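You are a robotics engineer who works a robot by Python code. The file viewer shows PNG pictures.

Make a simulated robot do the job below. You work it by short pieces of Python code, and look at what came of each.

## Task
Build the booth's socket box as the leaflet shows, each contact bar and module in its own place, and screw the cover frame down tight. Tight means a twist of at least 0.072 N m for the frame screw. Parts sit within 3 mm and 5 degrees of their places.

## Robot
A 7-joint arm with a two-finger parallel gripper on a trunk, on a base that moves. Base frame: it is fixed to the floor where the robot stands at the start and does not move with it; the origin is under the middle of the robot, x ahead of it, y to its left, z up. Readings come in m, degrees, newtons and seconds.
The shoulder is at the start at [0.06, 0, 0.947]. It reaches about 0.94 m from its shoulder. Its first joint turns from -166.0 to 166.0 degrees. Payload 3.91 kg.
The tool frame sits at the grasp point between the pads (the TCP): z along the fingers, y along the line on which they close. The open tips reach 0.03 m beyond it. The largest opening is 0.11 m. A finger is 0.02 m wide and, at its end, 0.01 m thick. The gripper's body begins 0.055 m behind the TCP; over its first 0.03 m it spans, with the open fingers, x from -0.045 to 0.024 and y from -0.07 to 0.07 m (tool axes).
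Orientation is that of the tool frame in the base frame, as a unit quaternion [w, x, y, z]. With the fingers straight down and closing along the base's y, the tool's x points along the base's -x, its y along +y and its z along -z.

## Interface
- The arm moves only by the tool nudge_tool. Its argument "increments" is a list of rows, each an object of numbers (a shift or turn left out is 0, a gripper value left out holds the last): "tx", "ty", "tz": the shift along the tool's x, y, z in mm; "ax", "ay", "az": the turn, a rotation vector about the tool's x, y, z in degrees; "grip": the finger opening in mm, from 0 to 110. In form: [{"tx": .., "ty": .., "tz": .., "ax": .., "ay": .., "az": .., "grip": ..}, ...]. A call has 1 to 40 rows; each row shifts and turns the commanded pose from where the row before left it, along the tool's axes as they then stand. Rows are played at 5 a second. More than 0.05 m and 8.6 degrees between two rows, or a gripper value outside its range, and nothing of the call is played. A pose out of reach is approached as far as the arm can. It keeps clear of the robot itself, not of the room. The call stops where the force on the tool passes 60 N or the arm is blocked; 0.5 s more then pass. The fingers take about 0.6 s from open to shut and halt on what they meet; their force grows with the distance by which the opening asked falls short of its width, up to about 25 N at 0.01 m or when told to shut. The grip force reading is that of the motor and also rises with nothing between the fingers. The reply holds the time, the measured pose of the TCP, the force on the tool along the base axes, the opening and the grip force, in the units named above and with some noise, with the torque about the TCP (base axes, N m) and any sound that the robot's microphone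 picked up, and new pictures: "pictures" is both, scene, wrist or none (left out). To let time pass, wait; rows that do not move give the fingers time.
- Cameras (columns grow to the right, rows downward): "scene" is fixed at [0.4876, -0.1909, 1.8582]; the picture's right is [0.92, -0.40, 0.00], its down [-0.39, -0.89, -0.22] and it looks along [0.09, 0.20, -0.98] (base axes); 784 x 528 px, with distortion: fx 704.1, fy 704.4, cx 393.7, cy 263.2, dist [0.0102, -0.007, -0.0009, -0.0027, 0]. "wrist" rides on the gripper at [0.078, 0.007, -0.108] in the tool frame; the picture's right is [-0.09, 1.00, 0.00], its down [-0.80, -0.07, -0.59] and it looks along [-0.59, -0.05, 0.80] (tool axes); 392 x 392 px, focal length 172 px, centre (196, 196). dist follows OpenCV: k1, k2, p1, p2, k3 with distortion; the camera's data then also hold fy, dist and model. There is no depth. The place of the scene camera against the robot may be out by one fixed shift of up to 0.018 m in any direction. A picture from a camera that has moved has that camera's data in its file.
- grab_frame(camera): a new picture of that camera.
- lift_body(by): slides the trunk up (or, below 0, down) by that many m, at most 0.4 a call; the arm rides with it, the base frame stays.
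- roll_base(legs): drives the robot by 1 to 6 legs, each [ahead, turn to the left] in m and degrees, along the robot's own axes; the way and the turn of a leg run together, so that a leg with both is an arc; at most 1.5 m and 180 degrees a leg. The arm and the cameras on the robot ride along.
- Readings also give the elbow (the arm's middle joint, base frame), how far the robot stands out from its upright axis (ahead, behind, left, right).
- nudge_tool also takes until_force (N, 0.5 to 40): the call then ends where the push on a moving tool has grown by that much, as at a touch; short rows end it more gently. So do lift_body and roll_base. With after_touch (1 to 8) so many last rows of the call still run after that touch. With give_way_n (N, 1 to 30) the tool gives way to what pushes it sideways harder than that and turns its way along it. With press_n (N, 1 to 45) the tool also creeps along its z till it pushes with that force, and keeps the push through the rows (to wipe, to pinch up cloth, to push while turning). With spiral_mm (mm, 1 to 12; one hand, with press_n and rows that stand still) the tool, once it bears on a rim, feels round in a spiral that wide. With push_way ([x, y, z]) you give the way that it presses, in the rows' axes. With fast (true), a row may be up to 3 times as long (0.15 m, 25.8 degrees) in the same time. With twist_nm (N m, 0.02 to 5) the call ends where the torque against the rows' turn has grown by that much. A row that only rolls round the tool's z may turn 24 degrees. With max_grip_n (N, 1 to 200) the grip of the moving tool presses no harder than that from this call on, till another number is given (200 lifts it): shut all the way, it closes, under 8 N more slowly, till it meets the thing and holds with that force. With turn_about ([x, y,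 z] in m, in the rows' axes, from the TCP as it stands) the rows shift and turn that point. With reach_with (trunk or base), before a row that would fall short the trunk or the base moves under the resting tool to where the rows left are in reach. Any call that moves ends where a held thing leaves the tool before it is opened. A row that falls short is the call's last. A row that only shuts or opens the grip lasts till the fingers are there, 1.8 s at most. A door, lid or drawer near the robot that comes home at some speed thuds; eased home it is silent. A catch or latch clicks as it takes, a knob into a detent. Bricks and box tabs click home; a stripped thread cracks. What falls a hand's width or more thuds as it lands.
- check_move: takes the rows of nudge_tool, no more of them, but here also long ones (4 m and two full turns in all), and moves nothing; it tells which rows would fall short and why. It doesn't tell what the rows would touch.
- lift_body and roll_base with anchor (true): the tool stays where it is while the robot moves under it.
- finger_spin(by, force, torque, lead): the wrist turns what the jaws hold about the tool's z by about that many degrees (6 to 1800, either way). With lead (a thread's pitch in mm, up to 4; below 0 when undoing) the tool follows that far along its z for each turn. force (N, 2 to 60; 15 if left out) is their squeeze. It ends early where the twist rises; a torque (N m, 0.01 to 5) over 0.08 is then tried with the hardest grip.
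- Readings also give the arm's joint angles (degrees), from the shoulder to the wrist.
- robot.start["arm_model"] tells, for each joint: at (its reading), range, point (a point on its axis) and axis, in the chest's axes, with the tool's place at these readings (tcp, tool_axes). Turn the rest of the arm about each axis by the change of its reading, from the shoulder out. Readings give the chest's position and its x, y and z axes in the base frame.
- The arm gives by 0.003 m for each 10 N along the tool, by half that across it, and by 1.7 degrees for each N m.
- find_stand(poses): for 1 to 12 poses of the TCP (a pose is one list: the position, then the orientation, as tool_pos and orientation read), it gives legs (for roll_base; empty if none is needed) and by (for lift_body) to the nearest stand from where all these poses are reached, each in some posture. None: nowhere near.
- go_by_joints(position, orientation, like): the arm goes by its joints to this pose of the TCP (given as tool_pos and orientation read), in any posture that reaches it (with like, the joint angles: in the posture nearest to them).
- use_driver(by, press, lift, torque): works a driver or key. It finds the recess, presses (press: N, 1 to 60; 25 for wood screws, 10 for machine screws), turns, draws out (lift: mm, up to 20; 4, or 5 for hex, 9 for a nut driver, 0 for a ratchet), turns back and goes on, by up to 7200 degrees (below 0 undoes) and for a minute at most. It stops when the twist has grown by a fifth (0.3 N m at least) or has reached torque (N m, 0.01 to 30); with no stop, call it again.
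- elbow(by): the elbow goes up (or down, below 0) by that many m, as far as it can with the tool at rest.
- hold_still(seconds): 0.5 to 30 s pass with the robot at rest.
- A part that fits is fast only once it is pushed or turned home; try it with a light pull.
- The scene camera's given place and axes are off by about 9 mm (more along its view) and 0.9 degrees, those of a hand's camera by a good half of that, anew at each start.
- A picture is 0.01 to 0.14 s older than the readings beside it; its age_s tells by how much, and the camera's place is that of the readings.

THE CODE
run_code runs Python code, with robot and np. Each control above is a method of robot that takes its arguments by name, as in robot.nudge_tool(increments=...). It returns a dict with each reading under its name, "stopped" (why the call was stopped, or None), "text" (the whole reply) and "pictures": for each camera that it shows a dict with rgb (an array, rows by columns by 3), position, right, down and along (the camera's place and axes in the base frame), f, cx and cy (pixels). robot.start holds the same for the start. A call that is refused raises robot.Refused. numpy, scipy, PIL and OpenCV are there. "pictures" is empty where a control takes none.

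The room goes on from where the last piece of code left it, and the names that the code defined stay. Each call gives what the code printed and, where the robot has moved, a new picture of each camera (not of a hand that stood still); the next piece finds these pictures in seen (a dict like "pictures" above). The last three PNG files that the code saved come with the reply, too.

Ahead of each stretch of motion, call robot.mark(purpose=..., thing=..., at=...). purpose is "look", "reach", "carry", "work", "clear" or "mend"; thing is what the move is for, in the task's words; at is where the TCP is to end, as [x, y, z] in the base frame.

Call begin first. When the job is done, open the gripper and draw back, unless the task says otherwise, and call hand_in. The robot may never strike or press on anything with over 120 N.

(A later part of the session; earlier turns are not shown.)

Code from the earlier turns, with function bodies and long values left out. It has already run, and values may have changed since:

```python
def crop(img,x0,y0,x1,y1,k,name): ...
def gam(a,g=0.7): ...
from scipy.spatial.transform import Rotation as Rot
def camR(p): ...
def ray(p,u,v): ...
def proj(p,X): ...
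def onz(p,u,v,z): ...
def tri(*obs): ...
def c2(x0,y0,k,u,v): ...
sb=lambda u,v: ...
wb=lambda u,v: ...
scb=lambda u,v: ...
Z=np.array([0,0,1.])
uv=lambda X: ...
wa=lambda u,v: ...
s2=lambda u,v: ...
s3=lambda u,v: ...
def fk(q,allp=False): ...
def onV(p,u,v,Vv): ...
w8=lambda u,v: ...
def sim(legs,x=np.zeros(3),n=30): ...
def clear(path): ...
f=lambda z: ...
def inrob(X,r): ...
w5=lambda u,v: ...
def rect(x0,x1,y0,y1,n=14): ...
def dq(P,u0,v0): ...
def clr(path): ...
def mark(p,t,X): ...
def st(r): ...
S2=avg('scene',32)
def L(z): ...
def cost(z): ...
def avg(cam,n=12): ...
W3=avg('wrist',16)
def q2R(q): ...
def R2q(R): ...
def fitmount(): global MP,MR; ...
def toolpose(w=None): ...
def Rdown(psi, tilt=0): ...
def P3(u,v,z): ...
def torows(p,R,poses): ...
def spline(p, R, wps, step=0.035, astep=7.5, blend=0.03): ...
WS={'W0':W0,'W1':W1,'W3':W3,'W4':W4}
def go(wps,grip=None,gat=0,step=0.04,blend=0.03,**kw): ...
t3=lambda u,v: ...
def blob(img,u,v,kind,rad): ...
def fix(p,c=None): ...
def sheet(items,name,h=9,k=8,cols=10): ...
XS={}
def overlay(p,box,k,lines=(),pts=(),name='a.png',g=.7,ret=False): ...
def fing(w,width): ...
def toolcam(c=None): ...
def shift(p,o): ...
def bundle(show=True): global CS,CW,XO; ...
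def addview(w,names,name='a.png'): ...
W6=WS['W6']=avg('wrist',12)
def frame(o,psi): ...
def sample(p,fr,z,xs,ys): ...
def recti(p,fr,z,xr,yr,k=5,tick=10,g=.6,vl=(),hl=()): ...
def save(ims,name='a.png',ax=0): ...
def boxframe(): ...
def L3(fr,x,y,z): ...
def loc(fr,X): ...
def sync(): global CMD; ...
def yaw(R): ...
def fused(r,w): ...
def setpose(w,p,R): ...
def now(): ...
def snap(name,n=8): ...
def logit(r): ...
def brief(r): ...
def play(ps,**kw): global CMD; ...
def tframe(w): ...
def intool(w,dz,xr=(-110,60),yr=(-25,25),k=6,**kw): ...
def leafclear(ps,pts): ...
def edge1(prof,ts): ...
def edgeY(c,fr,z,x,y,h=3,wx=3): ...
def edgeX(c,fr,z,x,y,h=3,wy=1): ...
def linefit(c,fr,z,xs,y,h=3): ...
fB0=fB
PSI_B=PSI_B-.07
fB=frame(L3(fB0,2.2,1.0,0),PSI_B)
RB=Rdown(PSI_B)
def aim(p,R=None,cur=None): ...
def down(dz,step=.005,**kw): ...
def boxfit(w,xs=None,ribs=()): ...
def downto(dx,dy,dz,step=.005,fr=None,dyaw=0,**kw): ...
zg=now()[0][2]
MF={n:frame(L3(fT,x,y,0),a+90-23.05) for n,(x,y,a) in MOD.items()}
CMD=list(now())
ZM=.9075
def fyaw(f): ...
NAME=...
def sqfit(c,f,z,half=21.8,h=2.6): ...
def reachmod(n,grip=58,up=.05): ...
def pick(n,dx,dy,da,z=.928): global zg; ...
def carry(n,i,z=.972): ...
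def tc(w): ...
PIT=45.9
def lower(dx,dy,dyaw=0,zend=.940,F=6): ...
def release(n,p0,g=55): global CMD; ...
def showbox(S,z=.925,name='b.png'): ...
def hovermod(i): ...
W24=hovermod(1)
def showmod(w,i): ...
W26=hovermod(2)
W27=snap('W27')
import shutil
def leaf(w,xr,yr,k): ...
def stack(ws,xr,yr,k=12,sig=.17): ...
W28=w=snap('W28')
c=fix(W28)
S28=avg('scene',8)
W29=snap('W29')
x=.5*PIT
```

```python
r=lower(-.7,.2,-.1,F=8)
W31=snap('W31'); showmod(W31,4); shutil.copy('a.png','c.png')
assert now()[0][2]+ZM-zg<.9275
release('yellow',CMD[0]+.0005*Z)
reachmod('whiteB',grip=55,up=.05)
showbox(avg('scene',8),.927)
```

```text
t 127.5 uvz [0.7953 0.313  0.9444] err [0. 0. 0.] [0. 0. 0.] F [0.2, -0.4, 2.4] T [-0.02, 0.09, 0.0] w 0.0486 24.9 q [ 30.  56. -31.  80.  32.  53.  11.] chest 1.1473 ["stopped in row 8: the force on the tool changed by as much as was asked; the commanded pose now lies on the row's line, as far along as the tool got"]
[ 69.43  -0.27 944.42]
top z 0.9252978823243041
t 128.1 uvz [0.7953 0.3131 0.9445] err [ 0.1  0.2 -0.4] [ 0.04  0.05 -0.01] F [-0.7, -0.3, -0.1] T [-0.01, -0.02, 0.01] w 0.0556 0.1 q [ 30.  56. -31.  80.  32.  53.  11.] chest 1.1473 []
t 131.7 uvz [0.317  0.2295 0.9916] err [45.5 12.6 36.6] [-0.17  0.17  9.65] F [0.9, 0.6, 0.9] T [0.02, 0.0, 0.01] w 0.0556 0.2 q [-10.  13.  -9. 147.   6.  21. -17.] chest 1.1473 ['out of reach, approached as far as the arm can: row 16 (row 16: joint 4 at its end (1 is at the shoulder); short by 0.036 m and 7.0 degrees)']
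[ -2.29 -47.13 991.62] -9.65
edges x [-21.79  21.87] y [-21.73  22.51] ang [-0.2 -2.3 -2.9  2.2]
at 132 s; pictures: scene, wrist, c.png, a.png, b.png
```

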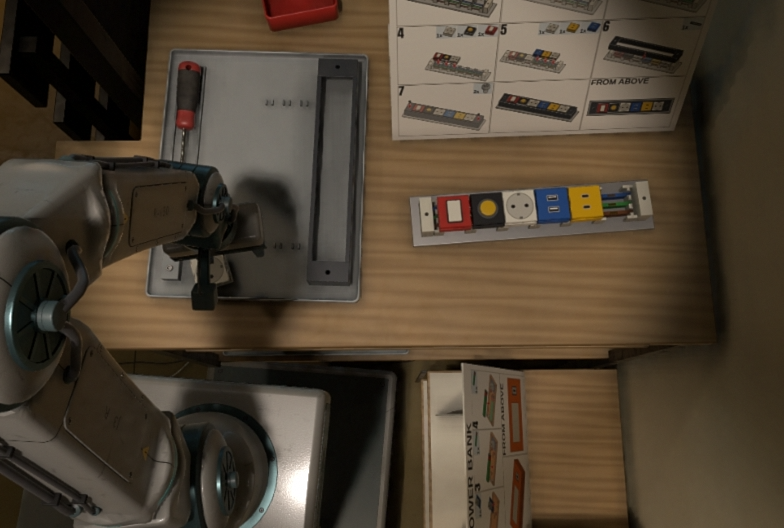

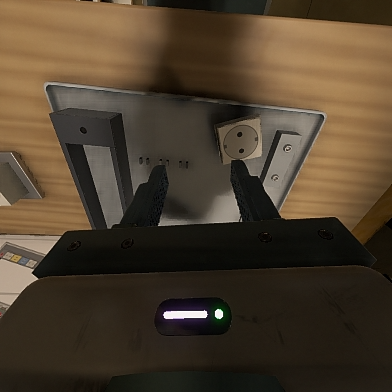

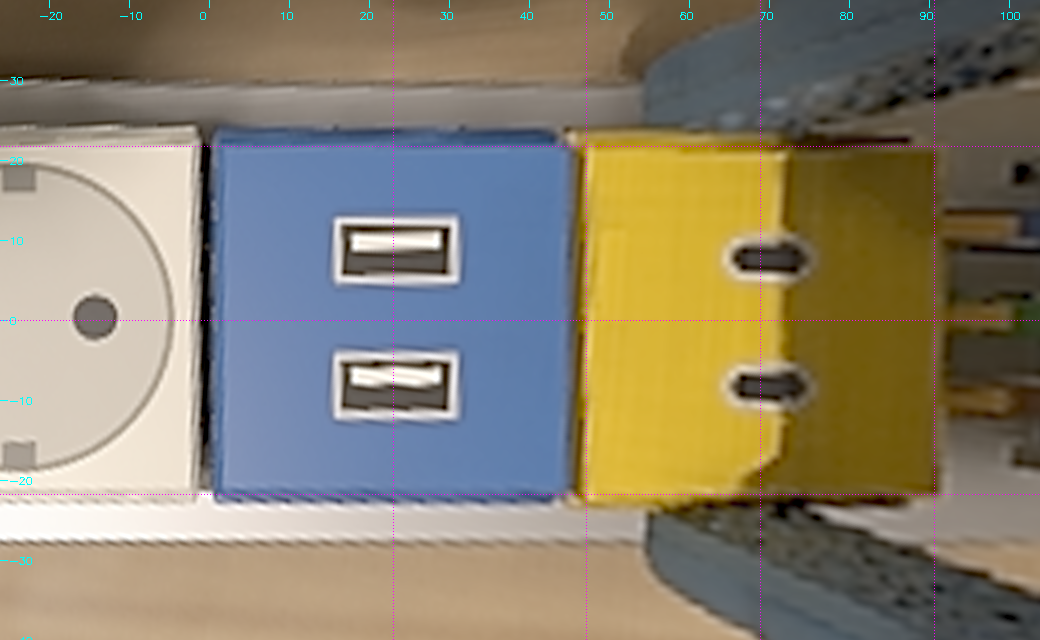

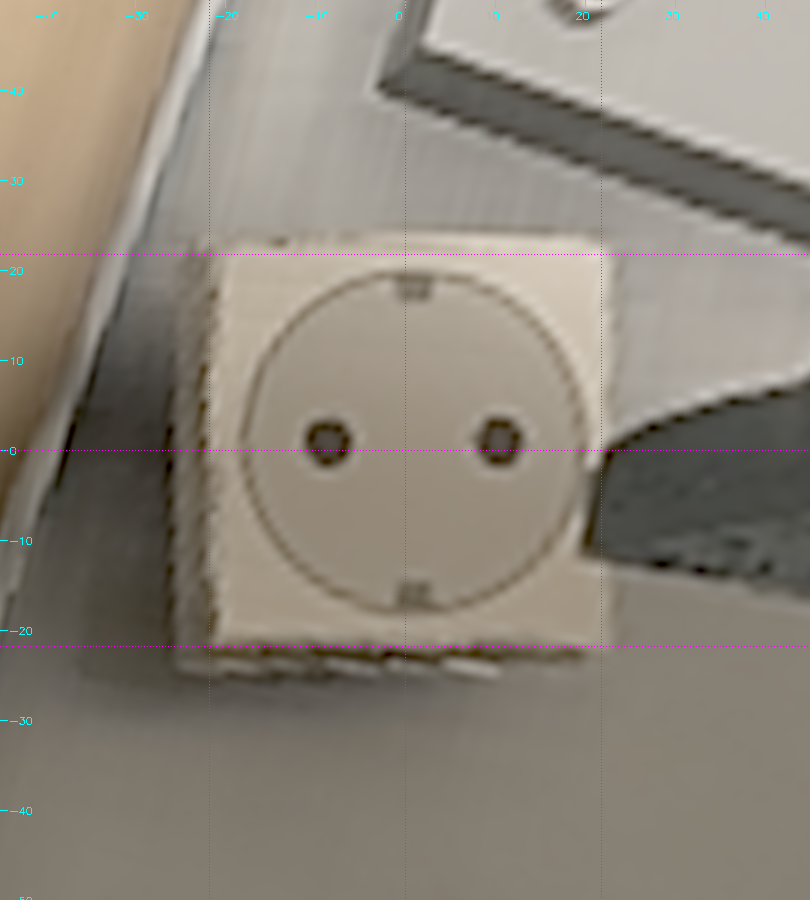

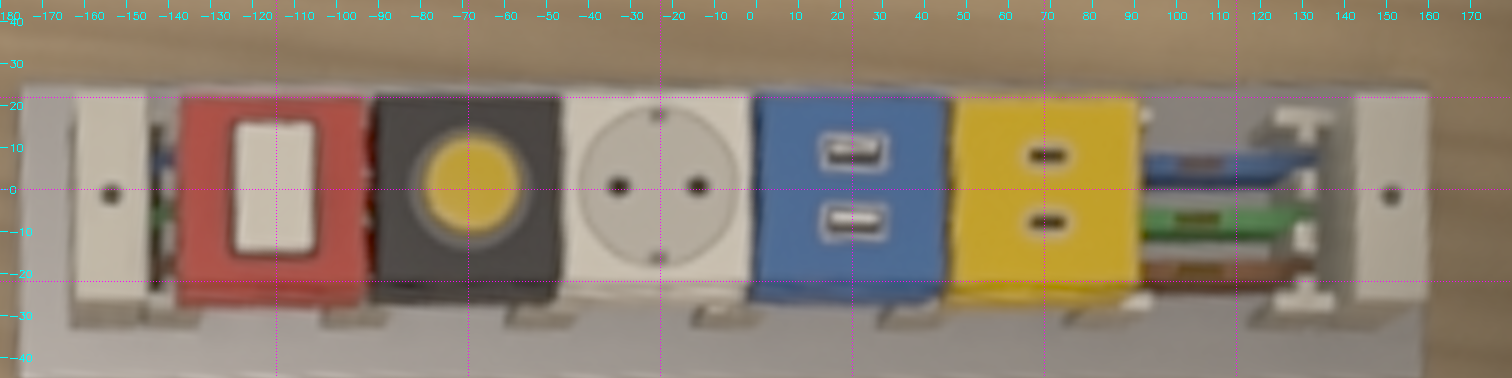

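```python
f=MF['whiteB']; mark('reach',NAME['whiteB'],L3(f,0,0,.928))
r=robot.lift_body(by=-0.135,anchor=True); logit(r); CMD=list(now()); brief(r)
R=Rdown(fyaw(f)+.3)
ps=spline(*CMD,[(L3(f,0,0,.975),R),(L3(f,0,0,.924),R)],step=.04,blend=.015)
t=robot.check_move(increments=torows(*CMD,ps))['text']; print(t); assert t.startswith('every')
r=go([(L3(f,0.5,0,.975),R),(L3(f,0.5,0,.955),R)],blend=.015)
w=snap('WwhiteB'); print(loc(f,now()[0]),round(yaw(now()[1])-fyaw(f),2)); sqfit(fix(w),f,ZM)
save([recti(fix(w),f,ZM,(-45,45),(-50,60),k=8,hl=(-21.8,0,21.8),vl=(-21.8,0,21.8),g=.5)])
```

```text
t 134.4 uvz [0.3175 0.2298 0.9922] err [0. 0. 0.] [0. 0. 0.] F [0.4, -0.2, -0.5] T [0.0, 0.01, 0.01] w 0.0556 0.1 q [-14.  -8. -12. 138.  -2.  50.  -9.] chest 1.0126 []
every row is in reach
t 135.6 uvz [0.2731 0.2173 0.954 ] err [ 1.7 -0.1 -1. ] [ 0.03 -0.18 -0.13] F [0.3, -0.5, 0.5] T [0.0, 0.0, -0.01] w 0.0556 0.1 q [-19.  -5.  -7. 143.  -1.  42. -11.] chest 1.0126 []
[ -0.11  -1.63 953.98] 0.43
edges x [-22.02  22.15] y [-22.64  23.17] ang [ 0.2 -0.3  0.8 -0.2]
at 136 s; pictures: scene, wrist, a.png
```

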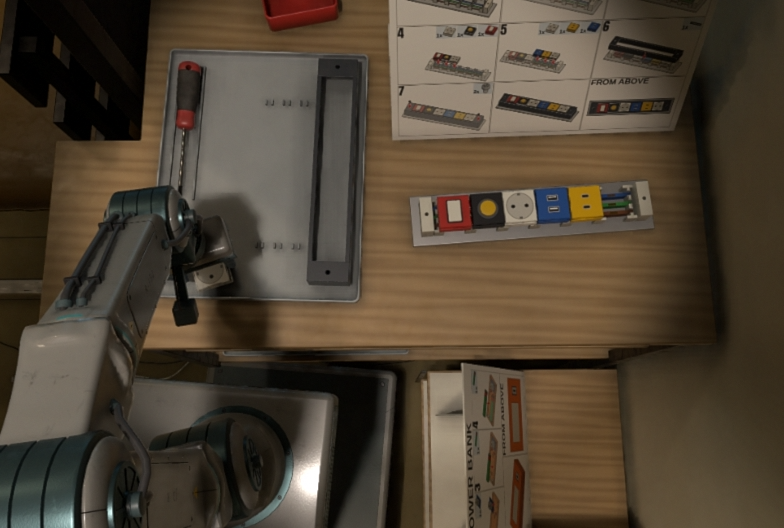

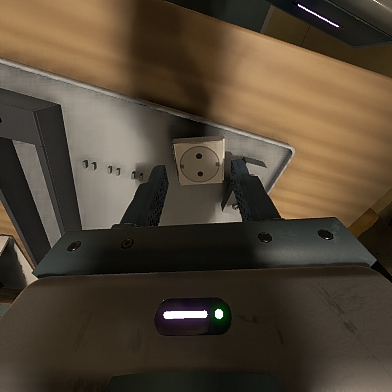

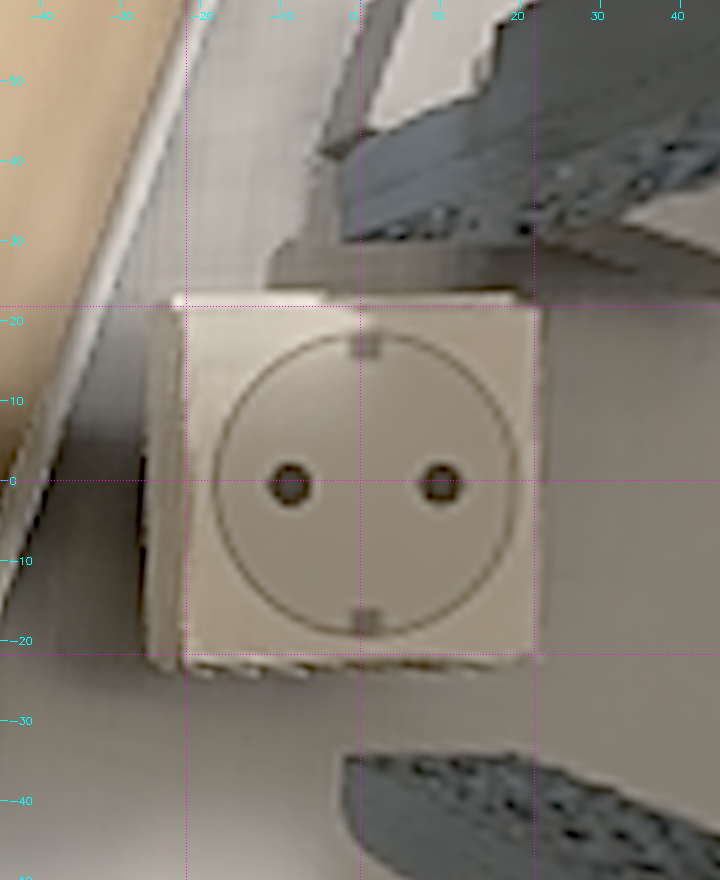

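```python
x=2.5*PIT
ps=spline(*CMD,[(CMD[0]+.035*Z,CMD[1]),(L3(fB,x,0,.995),RB),(L3(fB,x,0,.94),RB)],step=.04,blend=.02)
t=robot.check_move(increments=torows(*CMD,ps))['text']; print(t); assert t.startswith('every')
pick('whiteB',.4,-.7,.2,z=.9283)
carry('whiteB',5,.975)
W32=hovermod(5)
save([recti(fix(W32),fB,.922,(120,190),(-35,35),k=10,hl=(-24.1,0,24.1),vl=(153.2,),g=.6)],'b.png')
```

```text
every row is in reach
t 137.8 uvz [0.2709 0.2176 0.9286] err [ 0.6  0.1 -0.7] [ 0.15 -0.2  -0.05] F [-0.3, 0.5, -1.4] T [-0.02, 0.01, -0.03] w 0.0485 25.3 q [-19.  -1.  -7. 145.  -0.  36. -10.] chest 1.0126 ['mean force: [0.06, -0.17, 0.01]']
[  0.9    0.38 928.63]
t 142.1 uvz [0.8408 0.3186 0.9763] err [0.4 1.8 1.3] [-0.12 -0.12 -0.27] F [0.2, -0.8, -0.5] T [0.02, 0.01, -0.01] w 0.0485 25.1 q [ 34.  51. -36.  60.  28.  77.  15.] chest 1.0124 []
box dy 1.04 dyaw -0.08 width 73.61 0.16759111592641318 0.028410317155483256 dx [] tool [115.31   1.81 976.26] 0.27
edges x [-23.18  21.31] y [-23.01  21.9 ] ang [-2.3 -0.1 -0.5  0.9]
at 142 s; pictures: scene, wrist, a.png, b.png
```

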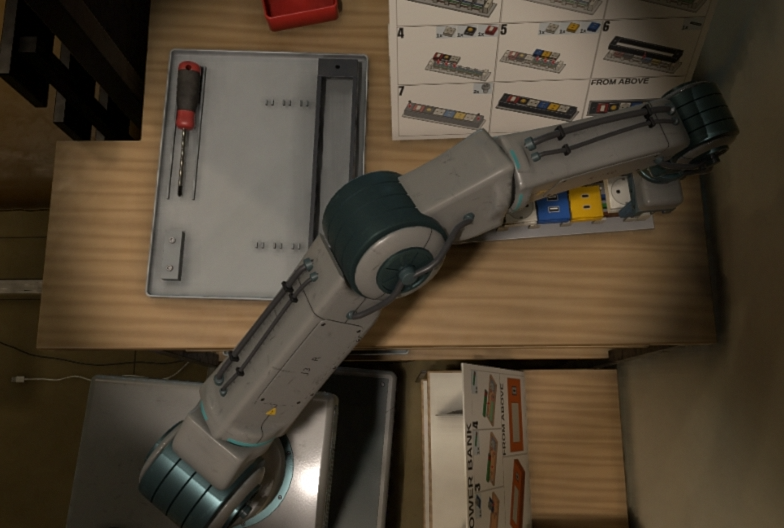

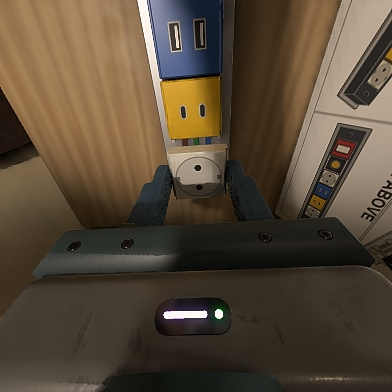

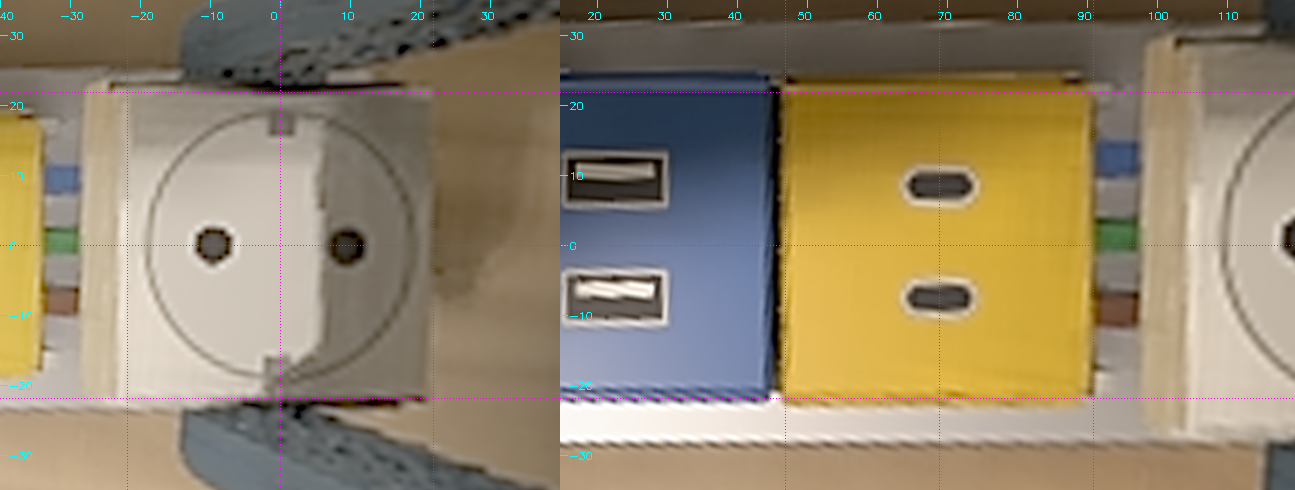

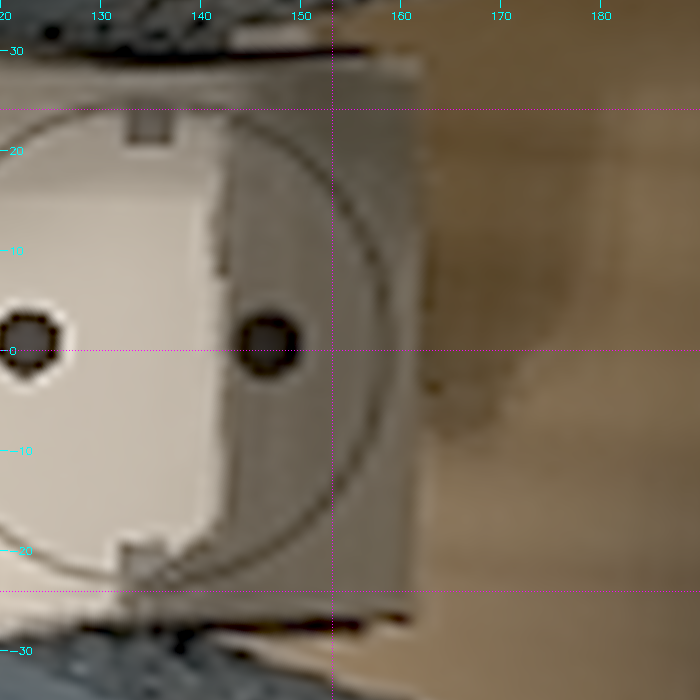

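```python
r=lower(-.9,-1.1,-.1,F=8)
W33=snap('W33'); showmod(W33,5); shutil.copy('a.png','c.png')
d=XS['fh2']-XS['fh1']; fF=frame((XS['fh1']+XS['fh2'])/2,np.degrees(np.arctan2(d[1],d[0]))); print(uv(fF[0]),fyaw(fF),np.linalg.norm(d))
save([recti(fix(w),fF,.9203,(-185,185),(-42,42),k=4,hl=(0,),vl=(-153.1,0,153.1),g=.45) for w in (S2,W3,W6,WS['Wblue'])])
crop(gam(WS['WwhiteB']['rgb'],.45),0,60,130,260,6,'b.png')
```

```text
t 144.3 uvz [0.841  0.3162 0.9502] err [0. 0. 0.] [0. 0. 0.] F [2.3, -1.5, -0.3] T [-0.04, -0.07, 0.08] w 0.0485 25.1 q [ 34.  52. -36.  64.  29.  73.  14.] chest 1.0124 ["stopped in row 8: the force on the tool changed by as much as was asked; the commanded pose now lies on the row's line, as far along as the tool got"]
[115.27  -0.69 950.24]
top z 0.9291038525409656
[0.4392 0.3653 0.9203] 65.47474760966328 0.3062926294524007
at 144 s; pictures: scene, wrist, c.png, a.png, b.png
```

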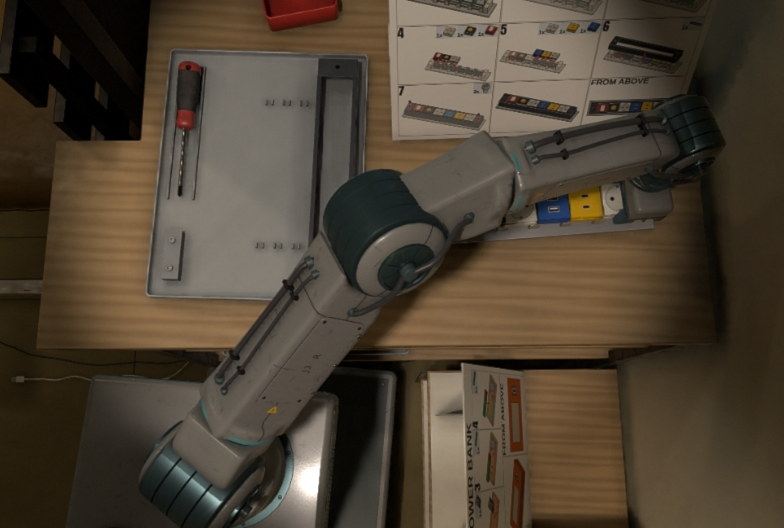

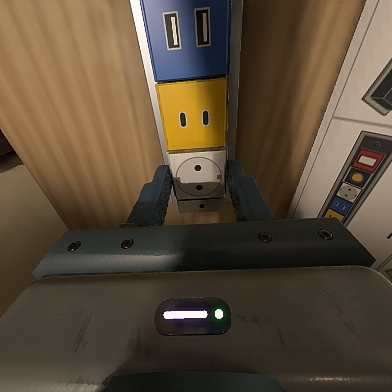

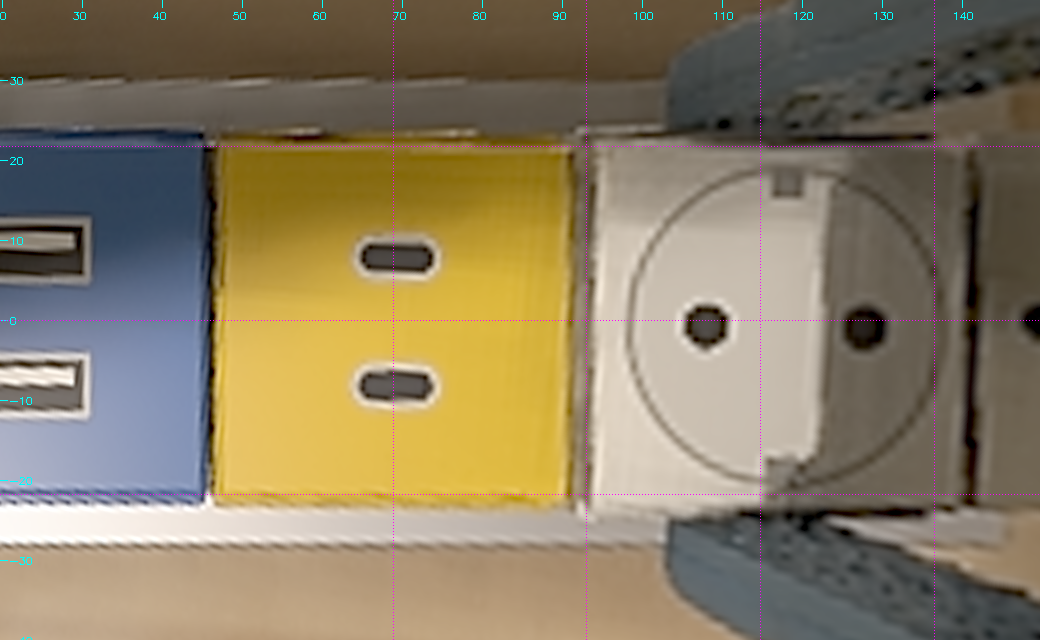

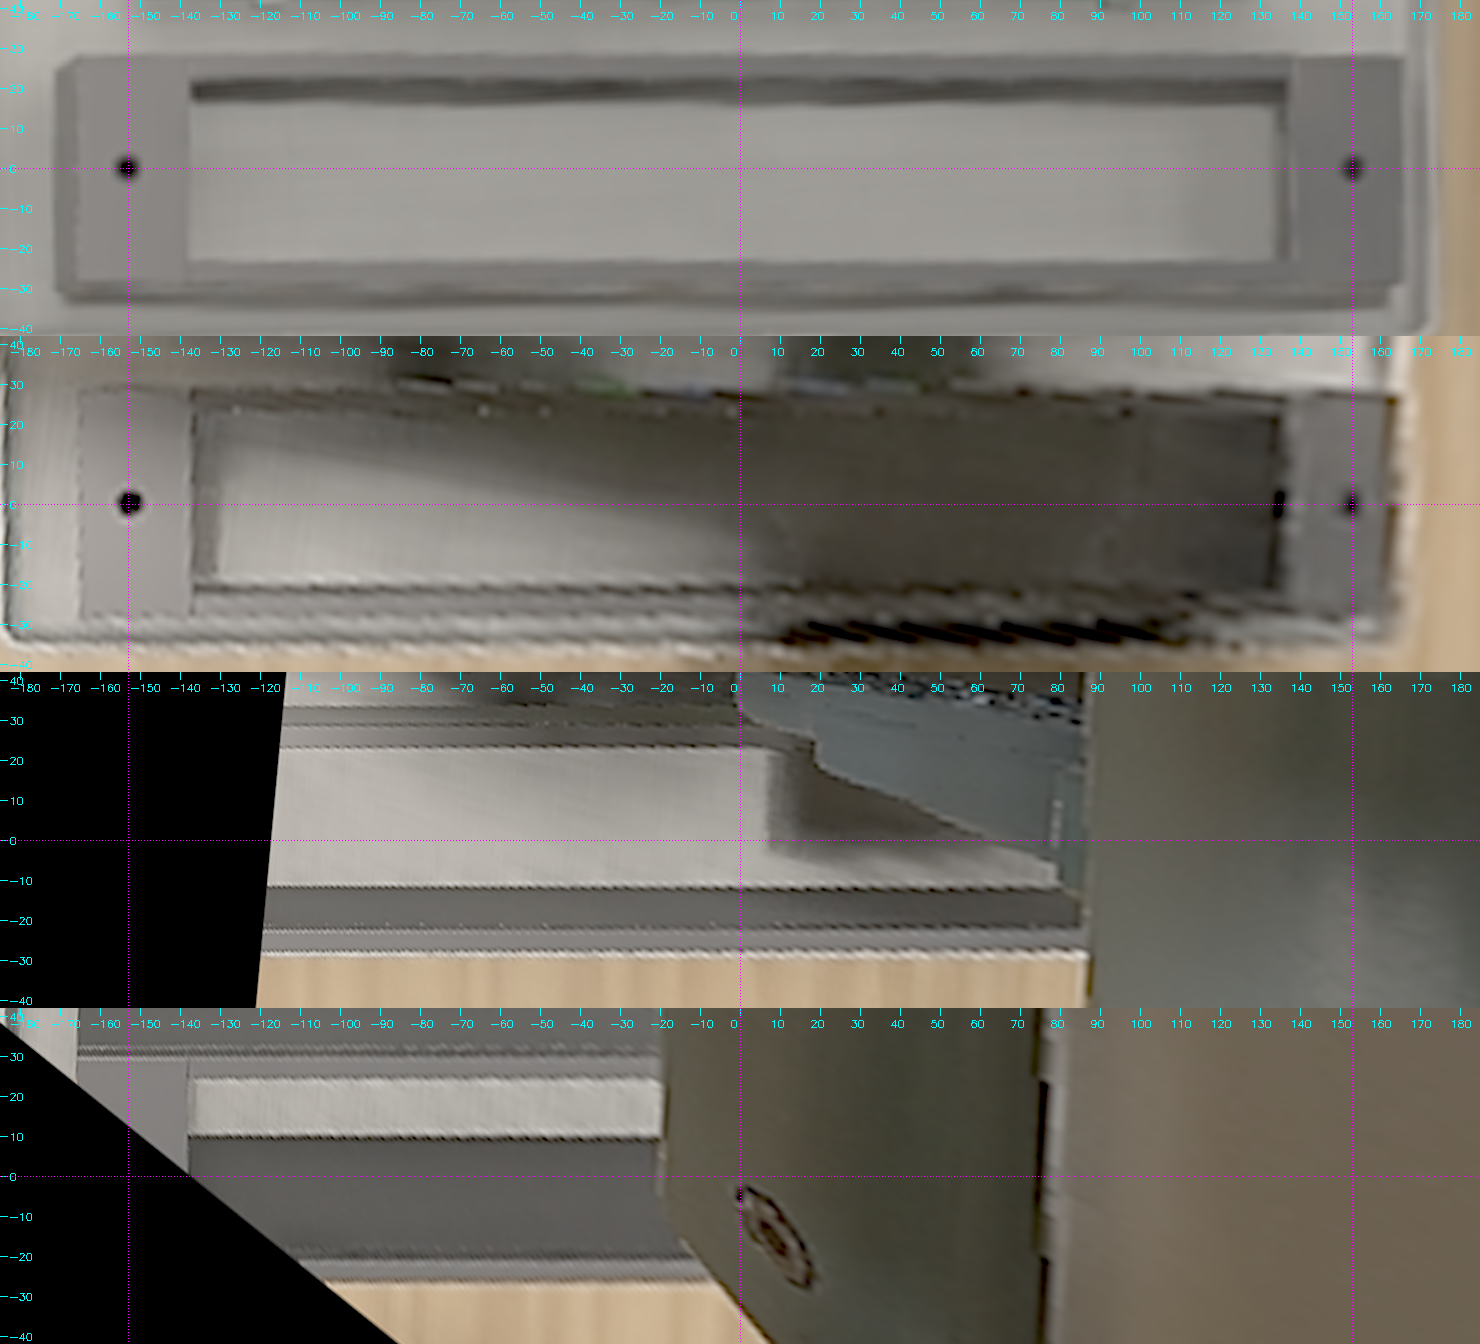

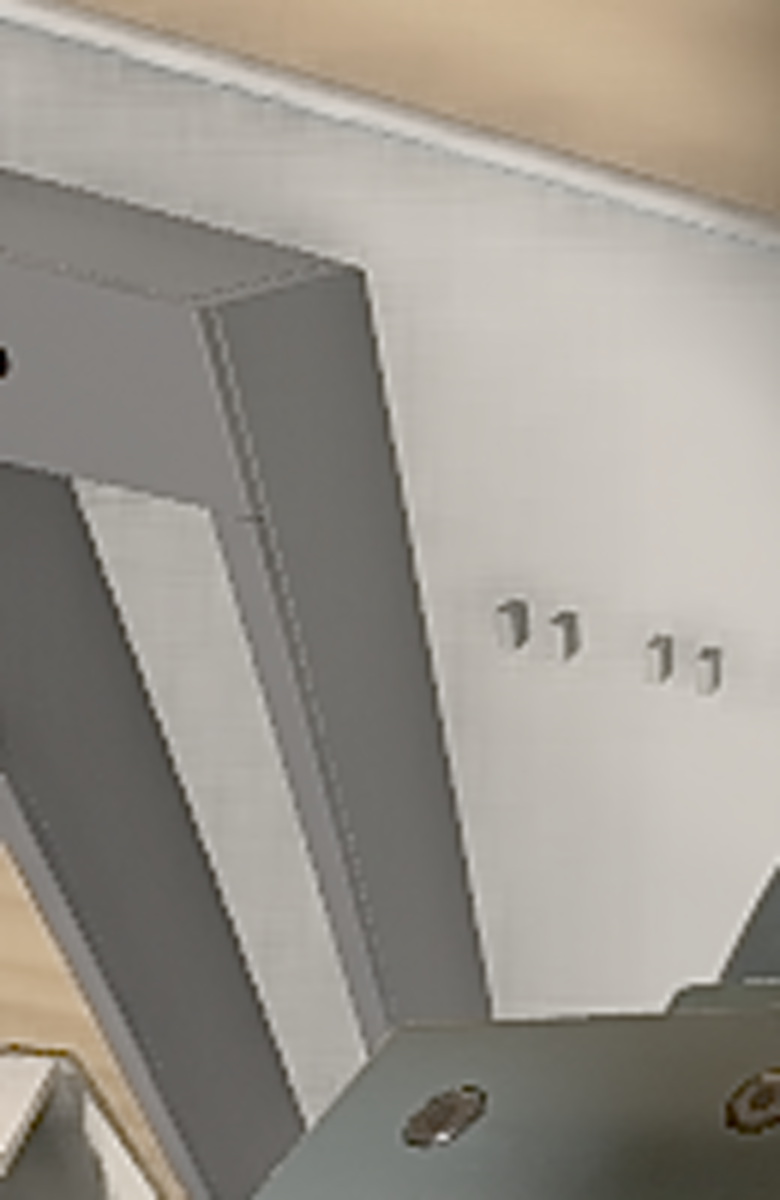

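```python
p=CMD[0]+(.7*fB[1]+.7*fB[2])/1000; R=Rot.from_euler('z',.25,degrees=True).as_matrix()@CMD[1]
r=play([[p-Z*d,R,None] for d in (0,.002,.004,.006,.008,.010)],until_force=9); print(loc(fB,now()[0]))
W34=snap('W34'); showmod(W34,5)
```

```text
t 146.3 uvz [0.8413 0.3165 0.9458] err [0. 0. 0.] [0. 0. 0.] F [0.5, 0.1, 0.6] T [-0.01, 0.0, 0.01] w 0.0485 24.9 q [ 34.  52. -36.  64.  29.  72.  14.] chest 1.0124 ["stopped in row 6: the force on the tool changed by as much as was asked; the commanded pose now lies on the row's line, as far along as the tool got"]
[115.56  -0.32 945.81]
top z 0.9246711938987242
at 146 s; pictures: scene, wrist, a.png
```

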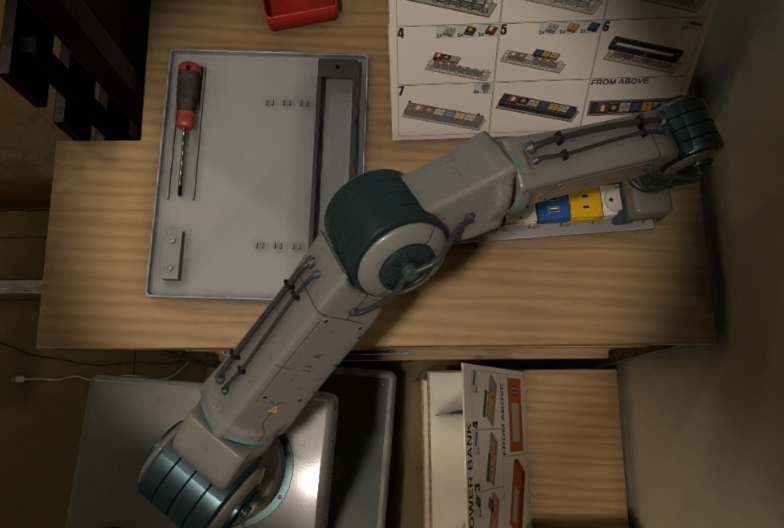

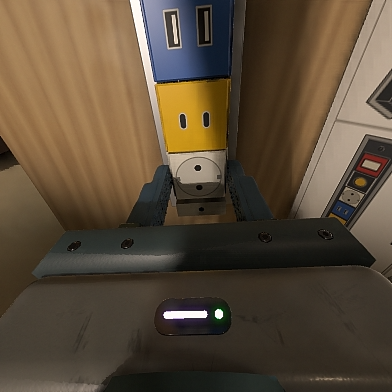

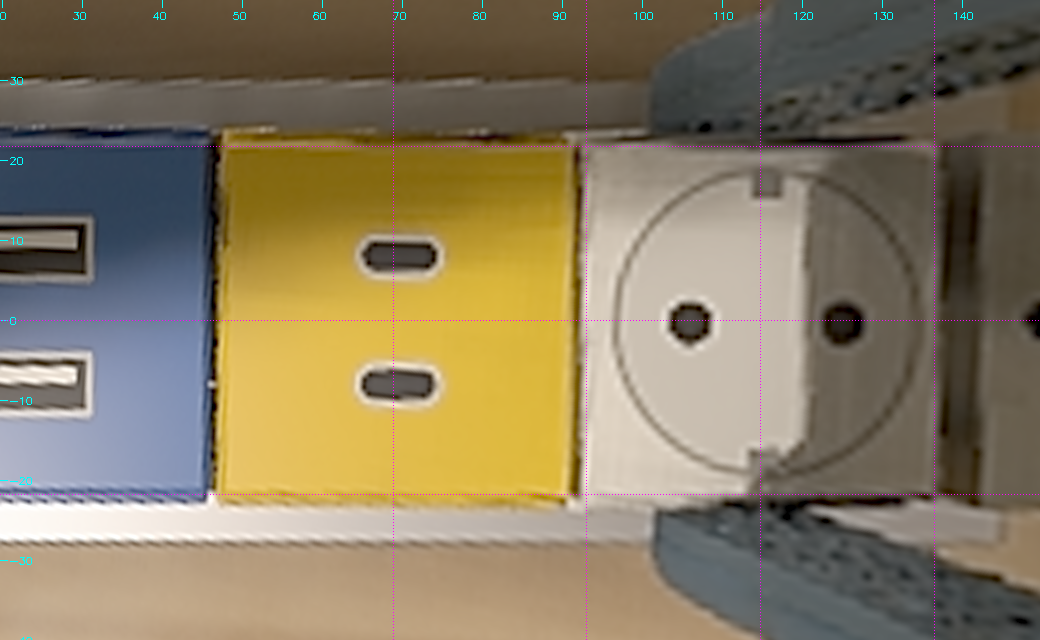

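```python
release('whiteB',CMD[0]+.0005*Z)
ZF=.9187; RF=Rdown(fyaw(fF)); mark('reach','cover frame',L3(fF,0,0,.933))
r=go([(CMD[0]+.05*Z,CMD[1]),(L3(fF,0,0,.995),RF),(L3(fF,0,0,.962),RF)],blend=.025,grip=66,gat=4)
W35=snap('W35'); print(loc(fF,now()[0]),round(yaw(now()[1])-fyaw(fF),2))
c=fix(W35); xs=np.arange(-95,-15,6.)
for y in (28.3,-28.3): print(linefit(c,fF,ZF,xs,y,2.5))
save([recti(c,fF,ZF,(-120,90),(-50,50),k=6,hl=(-28.3,0,28.3),g=.45)])
S35=avg('scene',16); showbox(S35,.927)
```

```text
t 146.8 uvz [0.8414 0.3163 0.9457] err [ 0.2 -0.2 -0.6] [0.   0.01 0.01] F [0.2, -0.6, 0.2] T [0.02, 0.0, 0.0] w 0.0552 0.1 q [ 34.  52. -36.  64.  29.  72.  14.] chest 1.0124 []
t 150.3 uvz [0.4382 0.366  0.9633] err [-1.   0.6  1.3] [-0.27 -0.12  0.19] F [0.1, -0.3, -0.4] T [0.0, 0.0, -0.03] w 0.0663 0.0 q [ -2.  17. -19. 114.   7.  50. -23.] chest 1.013 []
[  0.59   1.01 963.34] -0.19
[27.7469 -0.0825  0.2466]
[-30.0892   0.0287   0.0246]
at 150 s; pictures: scene, wrist, a.png, b.png
```

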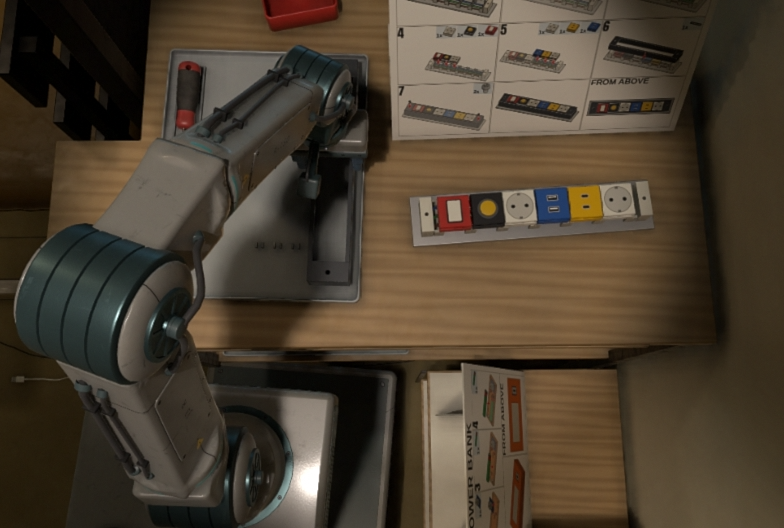

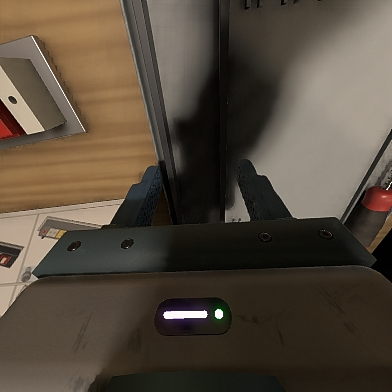

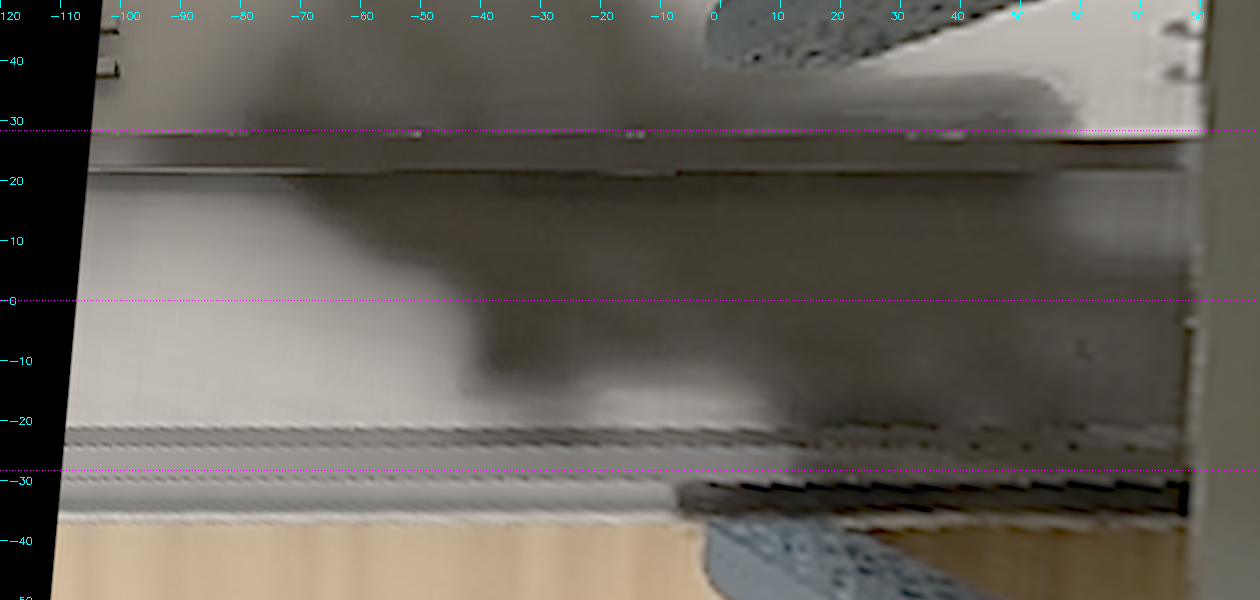

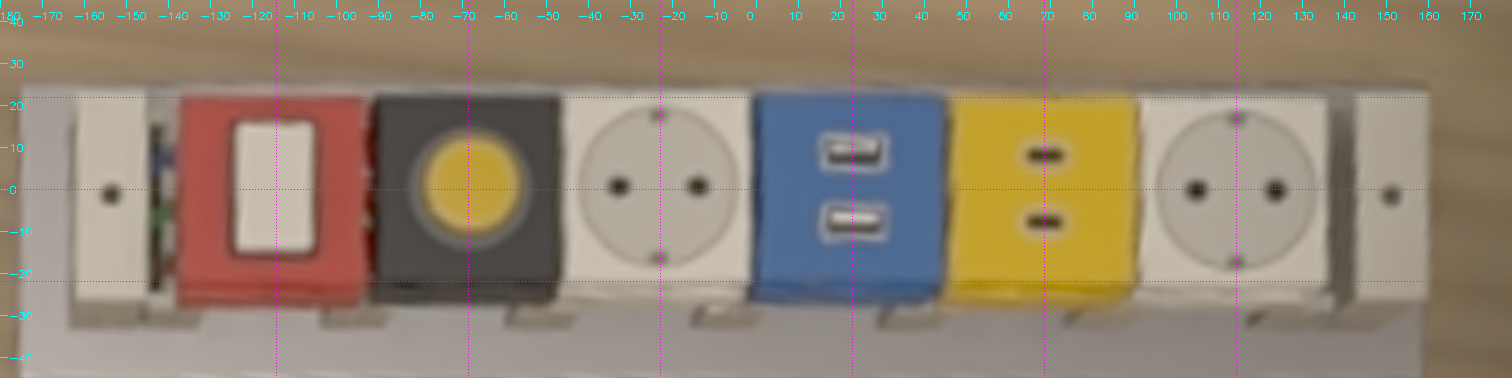

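```python
p,R=aim(L3(fF,0.3,-1.0,.934),RF)
r=play([[p+.02*Z,R,None],[p+.01*Z,R,None],[p+.003*Z,R,None],[p,R,None],[p,R,None],[p,R,0],[p,R,None]]); print(loc(fF,now()[0])); zg=now()[0][2]
assert .05<r['gripper_width']<.06
mark('carry','cover frame',L3(fB,0,0,.94))
H=L3(fB,0,0,.989)
wps=[(CMD[0]+.065*Z,RF),(P3(.465,.265,1.008),Rdown(50-23)),(P3(.62,.28,1.008),RB),(H+.015*Z,RB),(H,RB)]
ps=spline(*CMD,wps,step=.035,astep=7,blend=.02); lc=leafclear(ps,[[-.168,y,.048] for y in (-.03,.03)]+[[x,-.03,.048] for x in (-.13,-.09)]); print(len(ps),lc); assert lc>.015
r=play(ps); W36=snap('W36'); print(loc(fB,now()[0]),yaw(now()[1])-PSI_B)
S36=avg('scene',16); zt=now()[0][2]+.920-zg
save([recti(fix(S36),fB0,zt,(-180,180),(-50,40),k=4.2,hl=(0,),vl=(-153.2,153.2),g=.5)],'b.png')
save([recti(fix(W36),fB,z,(-120,80),(-45,45),k=6,hl=hl,g=.5) for z,hl in ((zt,(-28.5,-22.7,22.7,28.5)),(.926,(0,)))])
```

```text
t 152.4 uvz [0.441  0.3665 0.9343] err [-0.2  1.5  1.7] [-0.15 -0.17  0.37] F [-0.5, -0.6, 1.2] T [-0.11, -0.02, 0.02] w 0.0579 25.0 q [ -2.  20. -18. 116.   8.  45. -24.] chest 1.0129 ['mean force: [0.17, -0.13, 0.12]']
[  1.17  -1.73 934.34]
20 0.0
Traceback (most recent call last):
  File "code61", line 8, in <module>
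    ps=spline(*CMD,wps,step=.035,astep=7,blend=.02); lc=leafclear(ps,[[-.168,y,.048] for y in (-.03,.03)]+[[x,-.03,.048] for x in (-.13,-.09)]); print(len(ps),lc); assert lc>.015
                                                                                                                                                                           ^^^^^^^
AssertionError
at 152 s; pictures: scene, wrist
```

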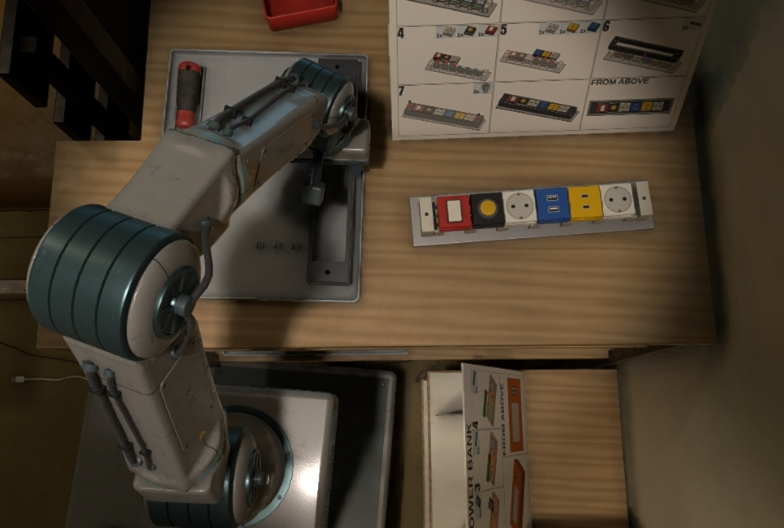

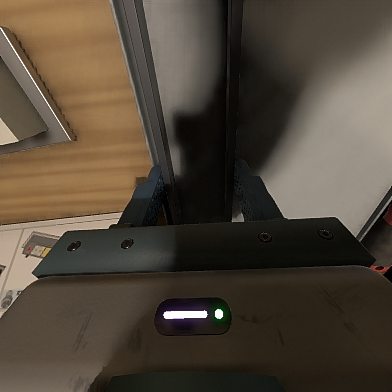

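```python
wps=[(CMD[0]+.065*Z,RF),(P3(.44,.262,1.008),Rdown(63-23)),(P3(.60,.275,1.008),RB),(H+.015*Z,RB),(H,RB)]
ps=spline(*CMD,wps,step=.035,astep=7,blend=.02); pts=[[-.168,y,.048] for y in (-.03,.03)]+[[x,-.03,.048] for x in (-.13,-.09)]
lc=leafclear(spline(*CMD,wps,step=.007,astep=1.4,blend=.02),pts); print(len(ps),lc,leafclear(ps,pts)); assert lc>.015
r=play(ps); W36=snap('W36'); print(loc(fB,now()[0]),yaw(now()[1])-PSI_B)
S36=avg('scene',16); zt=now()[0][2]+.920-zg
save([recti(fix(S36),fB0,zt,(-180,180),(-50,40),k=4.2,hl=(0,),vl=(-153.2,153.2),g=.5)],'b.png')
save([recti(fix(W36),fB,z,(-120,80),(-45,45),k=6,hl=hl,g=.5) for z,hl in ((zt,(-28.5,-22.7,22.7,28.5)),(.926,(0,)))])
```

```text
20 0.007486479848816273 0.009313784434406086
Traceback (most recent call last):
  File "code62", line 4, in <module>
    lc=leafclear(spline(*CMD,wps,step=.007,astep=1.4,blend=.02),pts); print(len(ps),lc,leafclear(ps,pts)); assert lc>.015
                                                                                                                  ^^^^^^^
AssertionError
at 152 s; pictures: none, as the robot has not moved
```

```python
wps=[(CMD[0]+.068*Z,RF),(P3(.435,.255,1.01),Rdown(77-23)),(P3(.60,.265,1.008),RB),(H+.015*Z,RB),(H,RB)]
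ps=spline(*CMD,wps,step=.035,astep=7,blend=.02)
lc=leafclear(spline(*CMD,wps,step=.007,astep=1.4,blend=.02),pts); print(len(ps),lc,leafclear(ps,pts)); assert lc>.018
t=robot.check_move(increments=torows(*CMD,ps))['text']; print(t); assert t.startswith('every')
r=play(ps); W36=snap('W36'); print(loc(fB,now()[0]),yaw(now()[1])-PSI_B)
S36=avg('scene',16); zt=now()[0][2]+.920-zg
save([recti(fix(S36),fB0,zt,(-180,180),(-50,40),k=4.2,hl=(0,),vl=(-153.2,153.2),g=.5)],'b.png')
save([recti(fix(W36),fB,z,(-120,80),(-45,45),k=6,hl=hl,g=.5) for z,hl in ((zt,(-28.5,-22.7,22.7,28.5)),(.926,(0,)))])
```

```text
22 0.030311200791356283 0.030465955782170647
every row is in reach
t 157.3 uvz [0.7252 0.311  0.9904] err [-0.9  3.2  1.4] [-0.01  0.22 -0.06] F [-0.4, -0.2, -2.7] T [0.02, -0.01, -0.01] w 0.0579 24.7 q [ 24.  33. -32.  87.  19.  65.  22.] chest 1.0129 []
[ -0.61   3.21 990.45] 0.055089952674652665
at 157 s; pictures: scene, wrist, b.png, a.png
```

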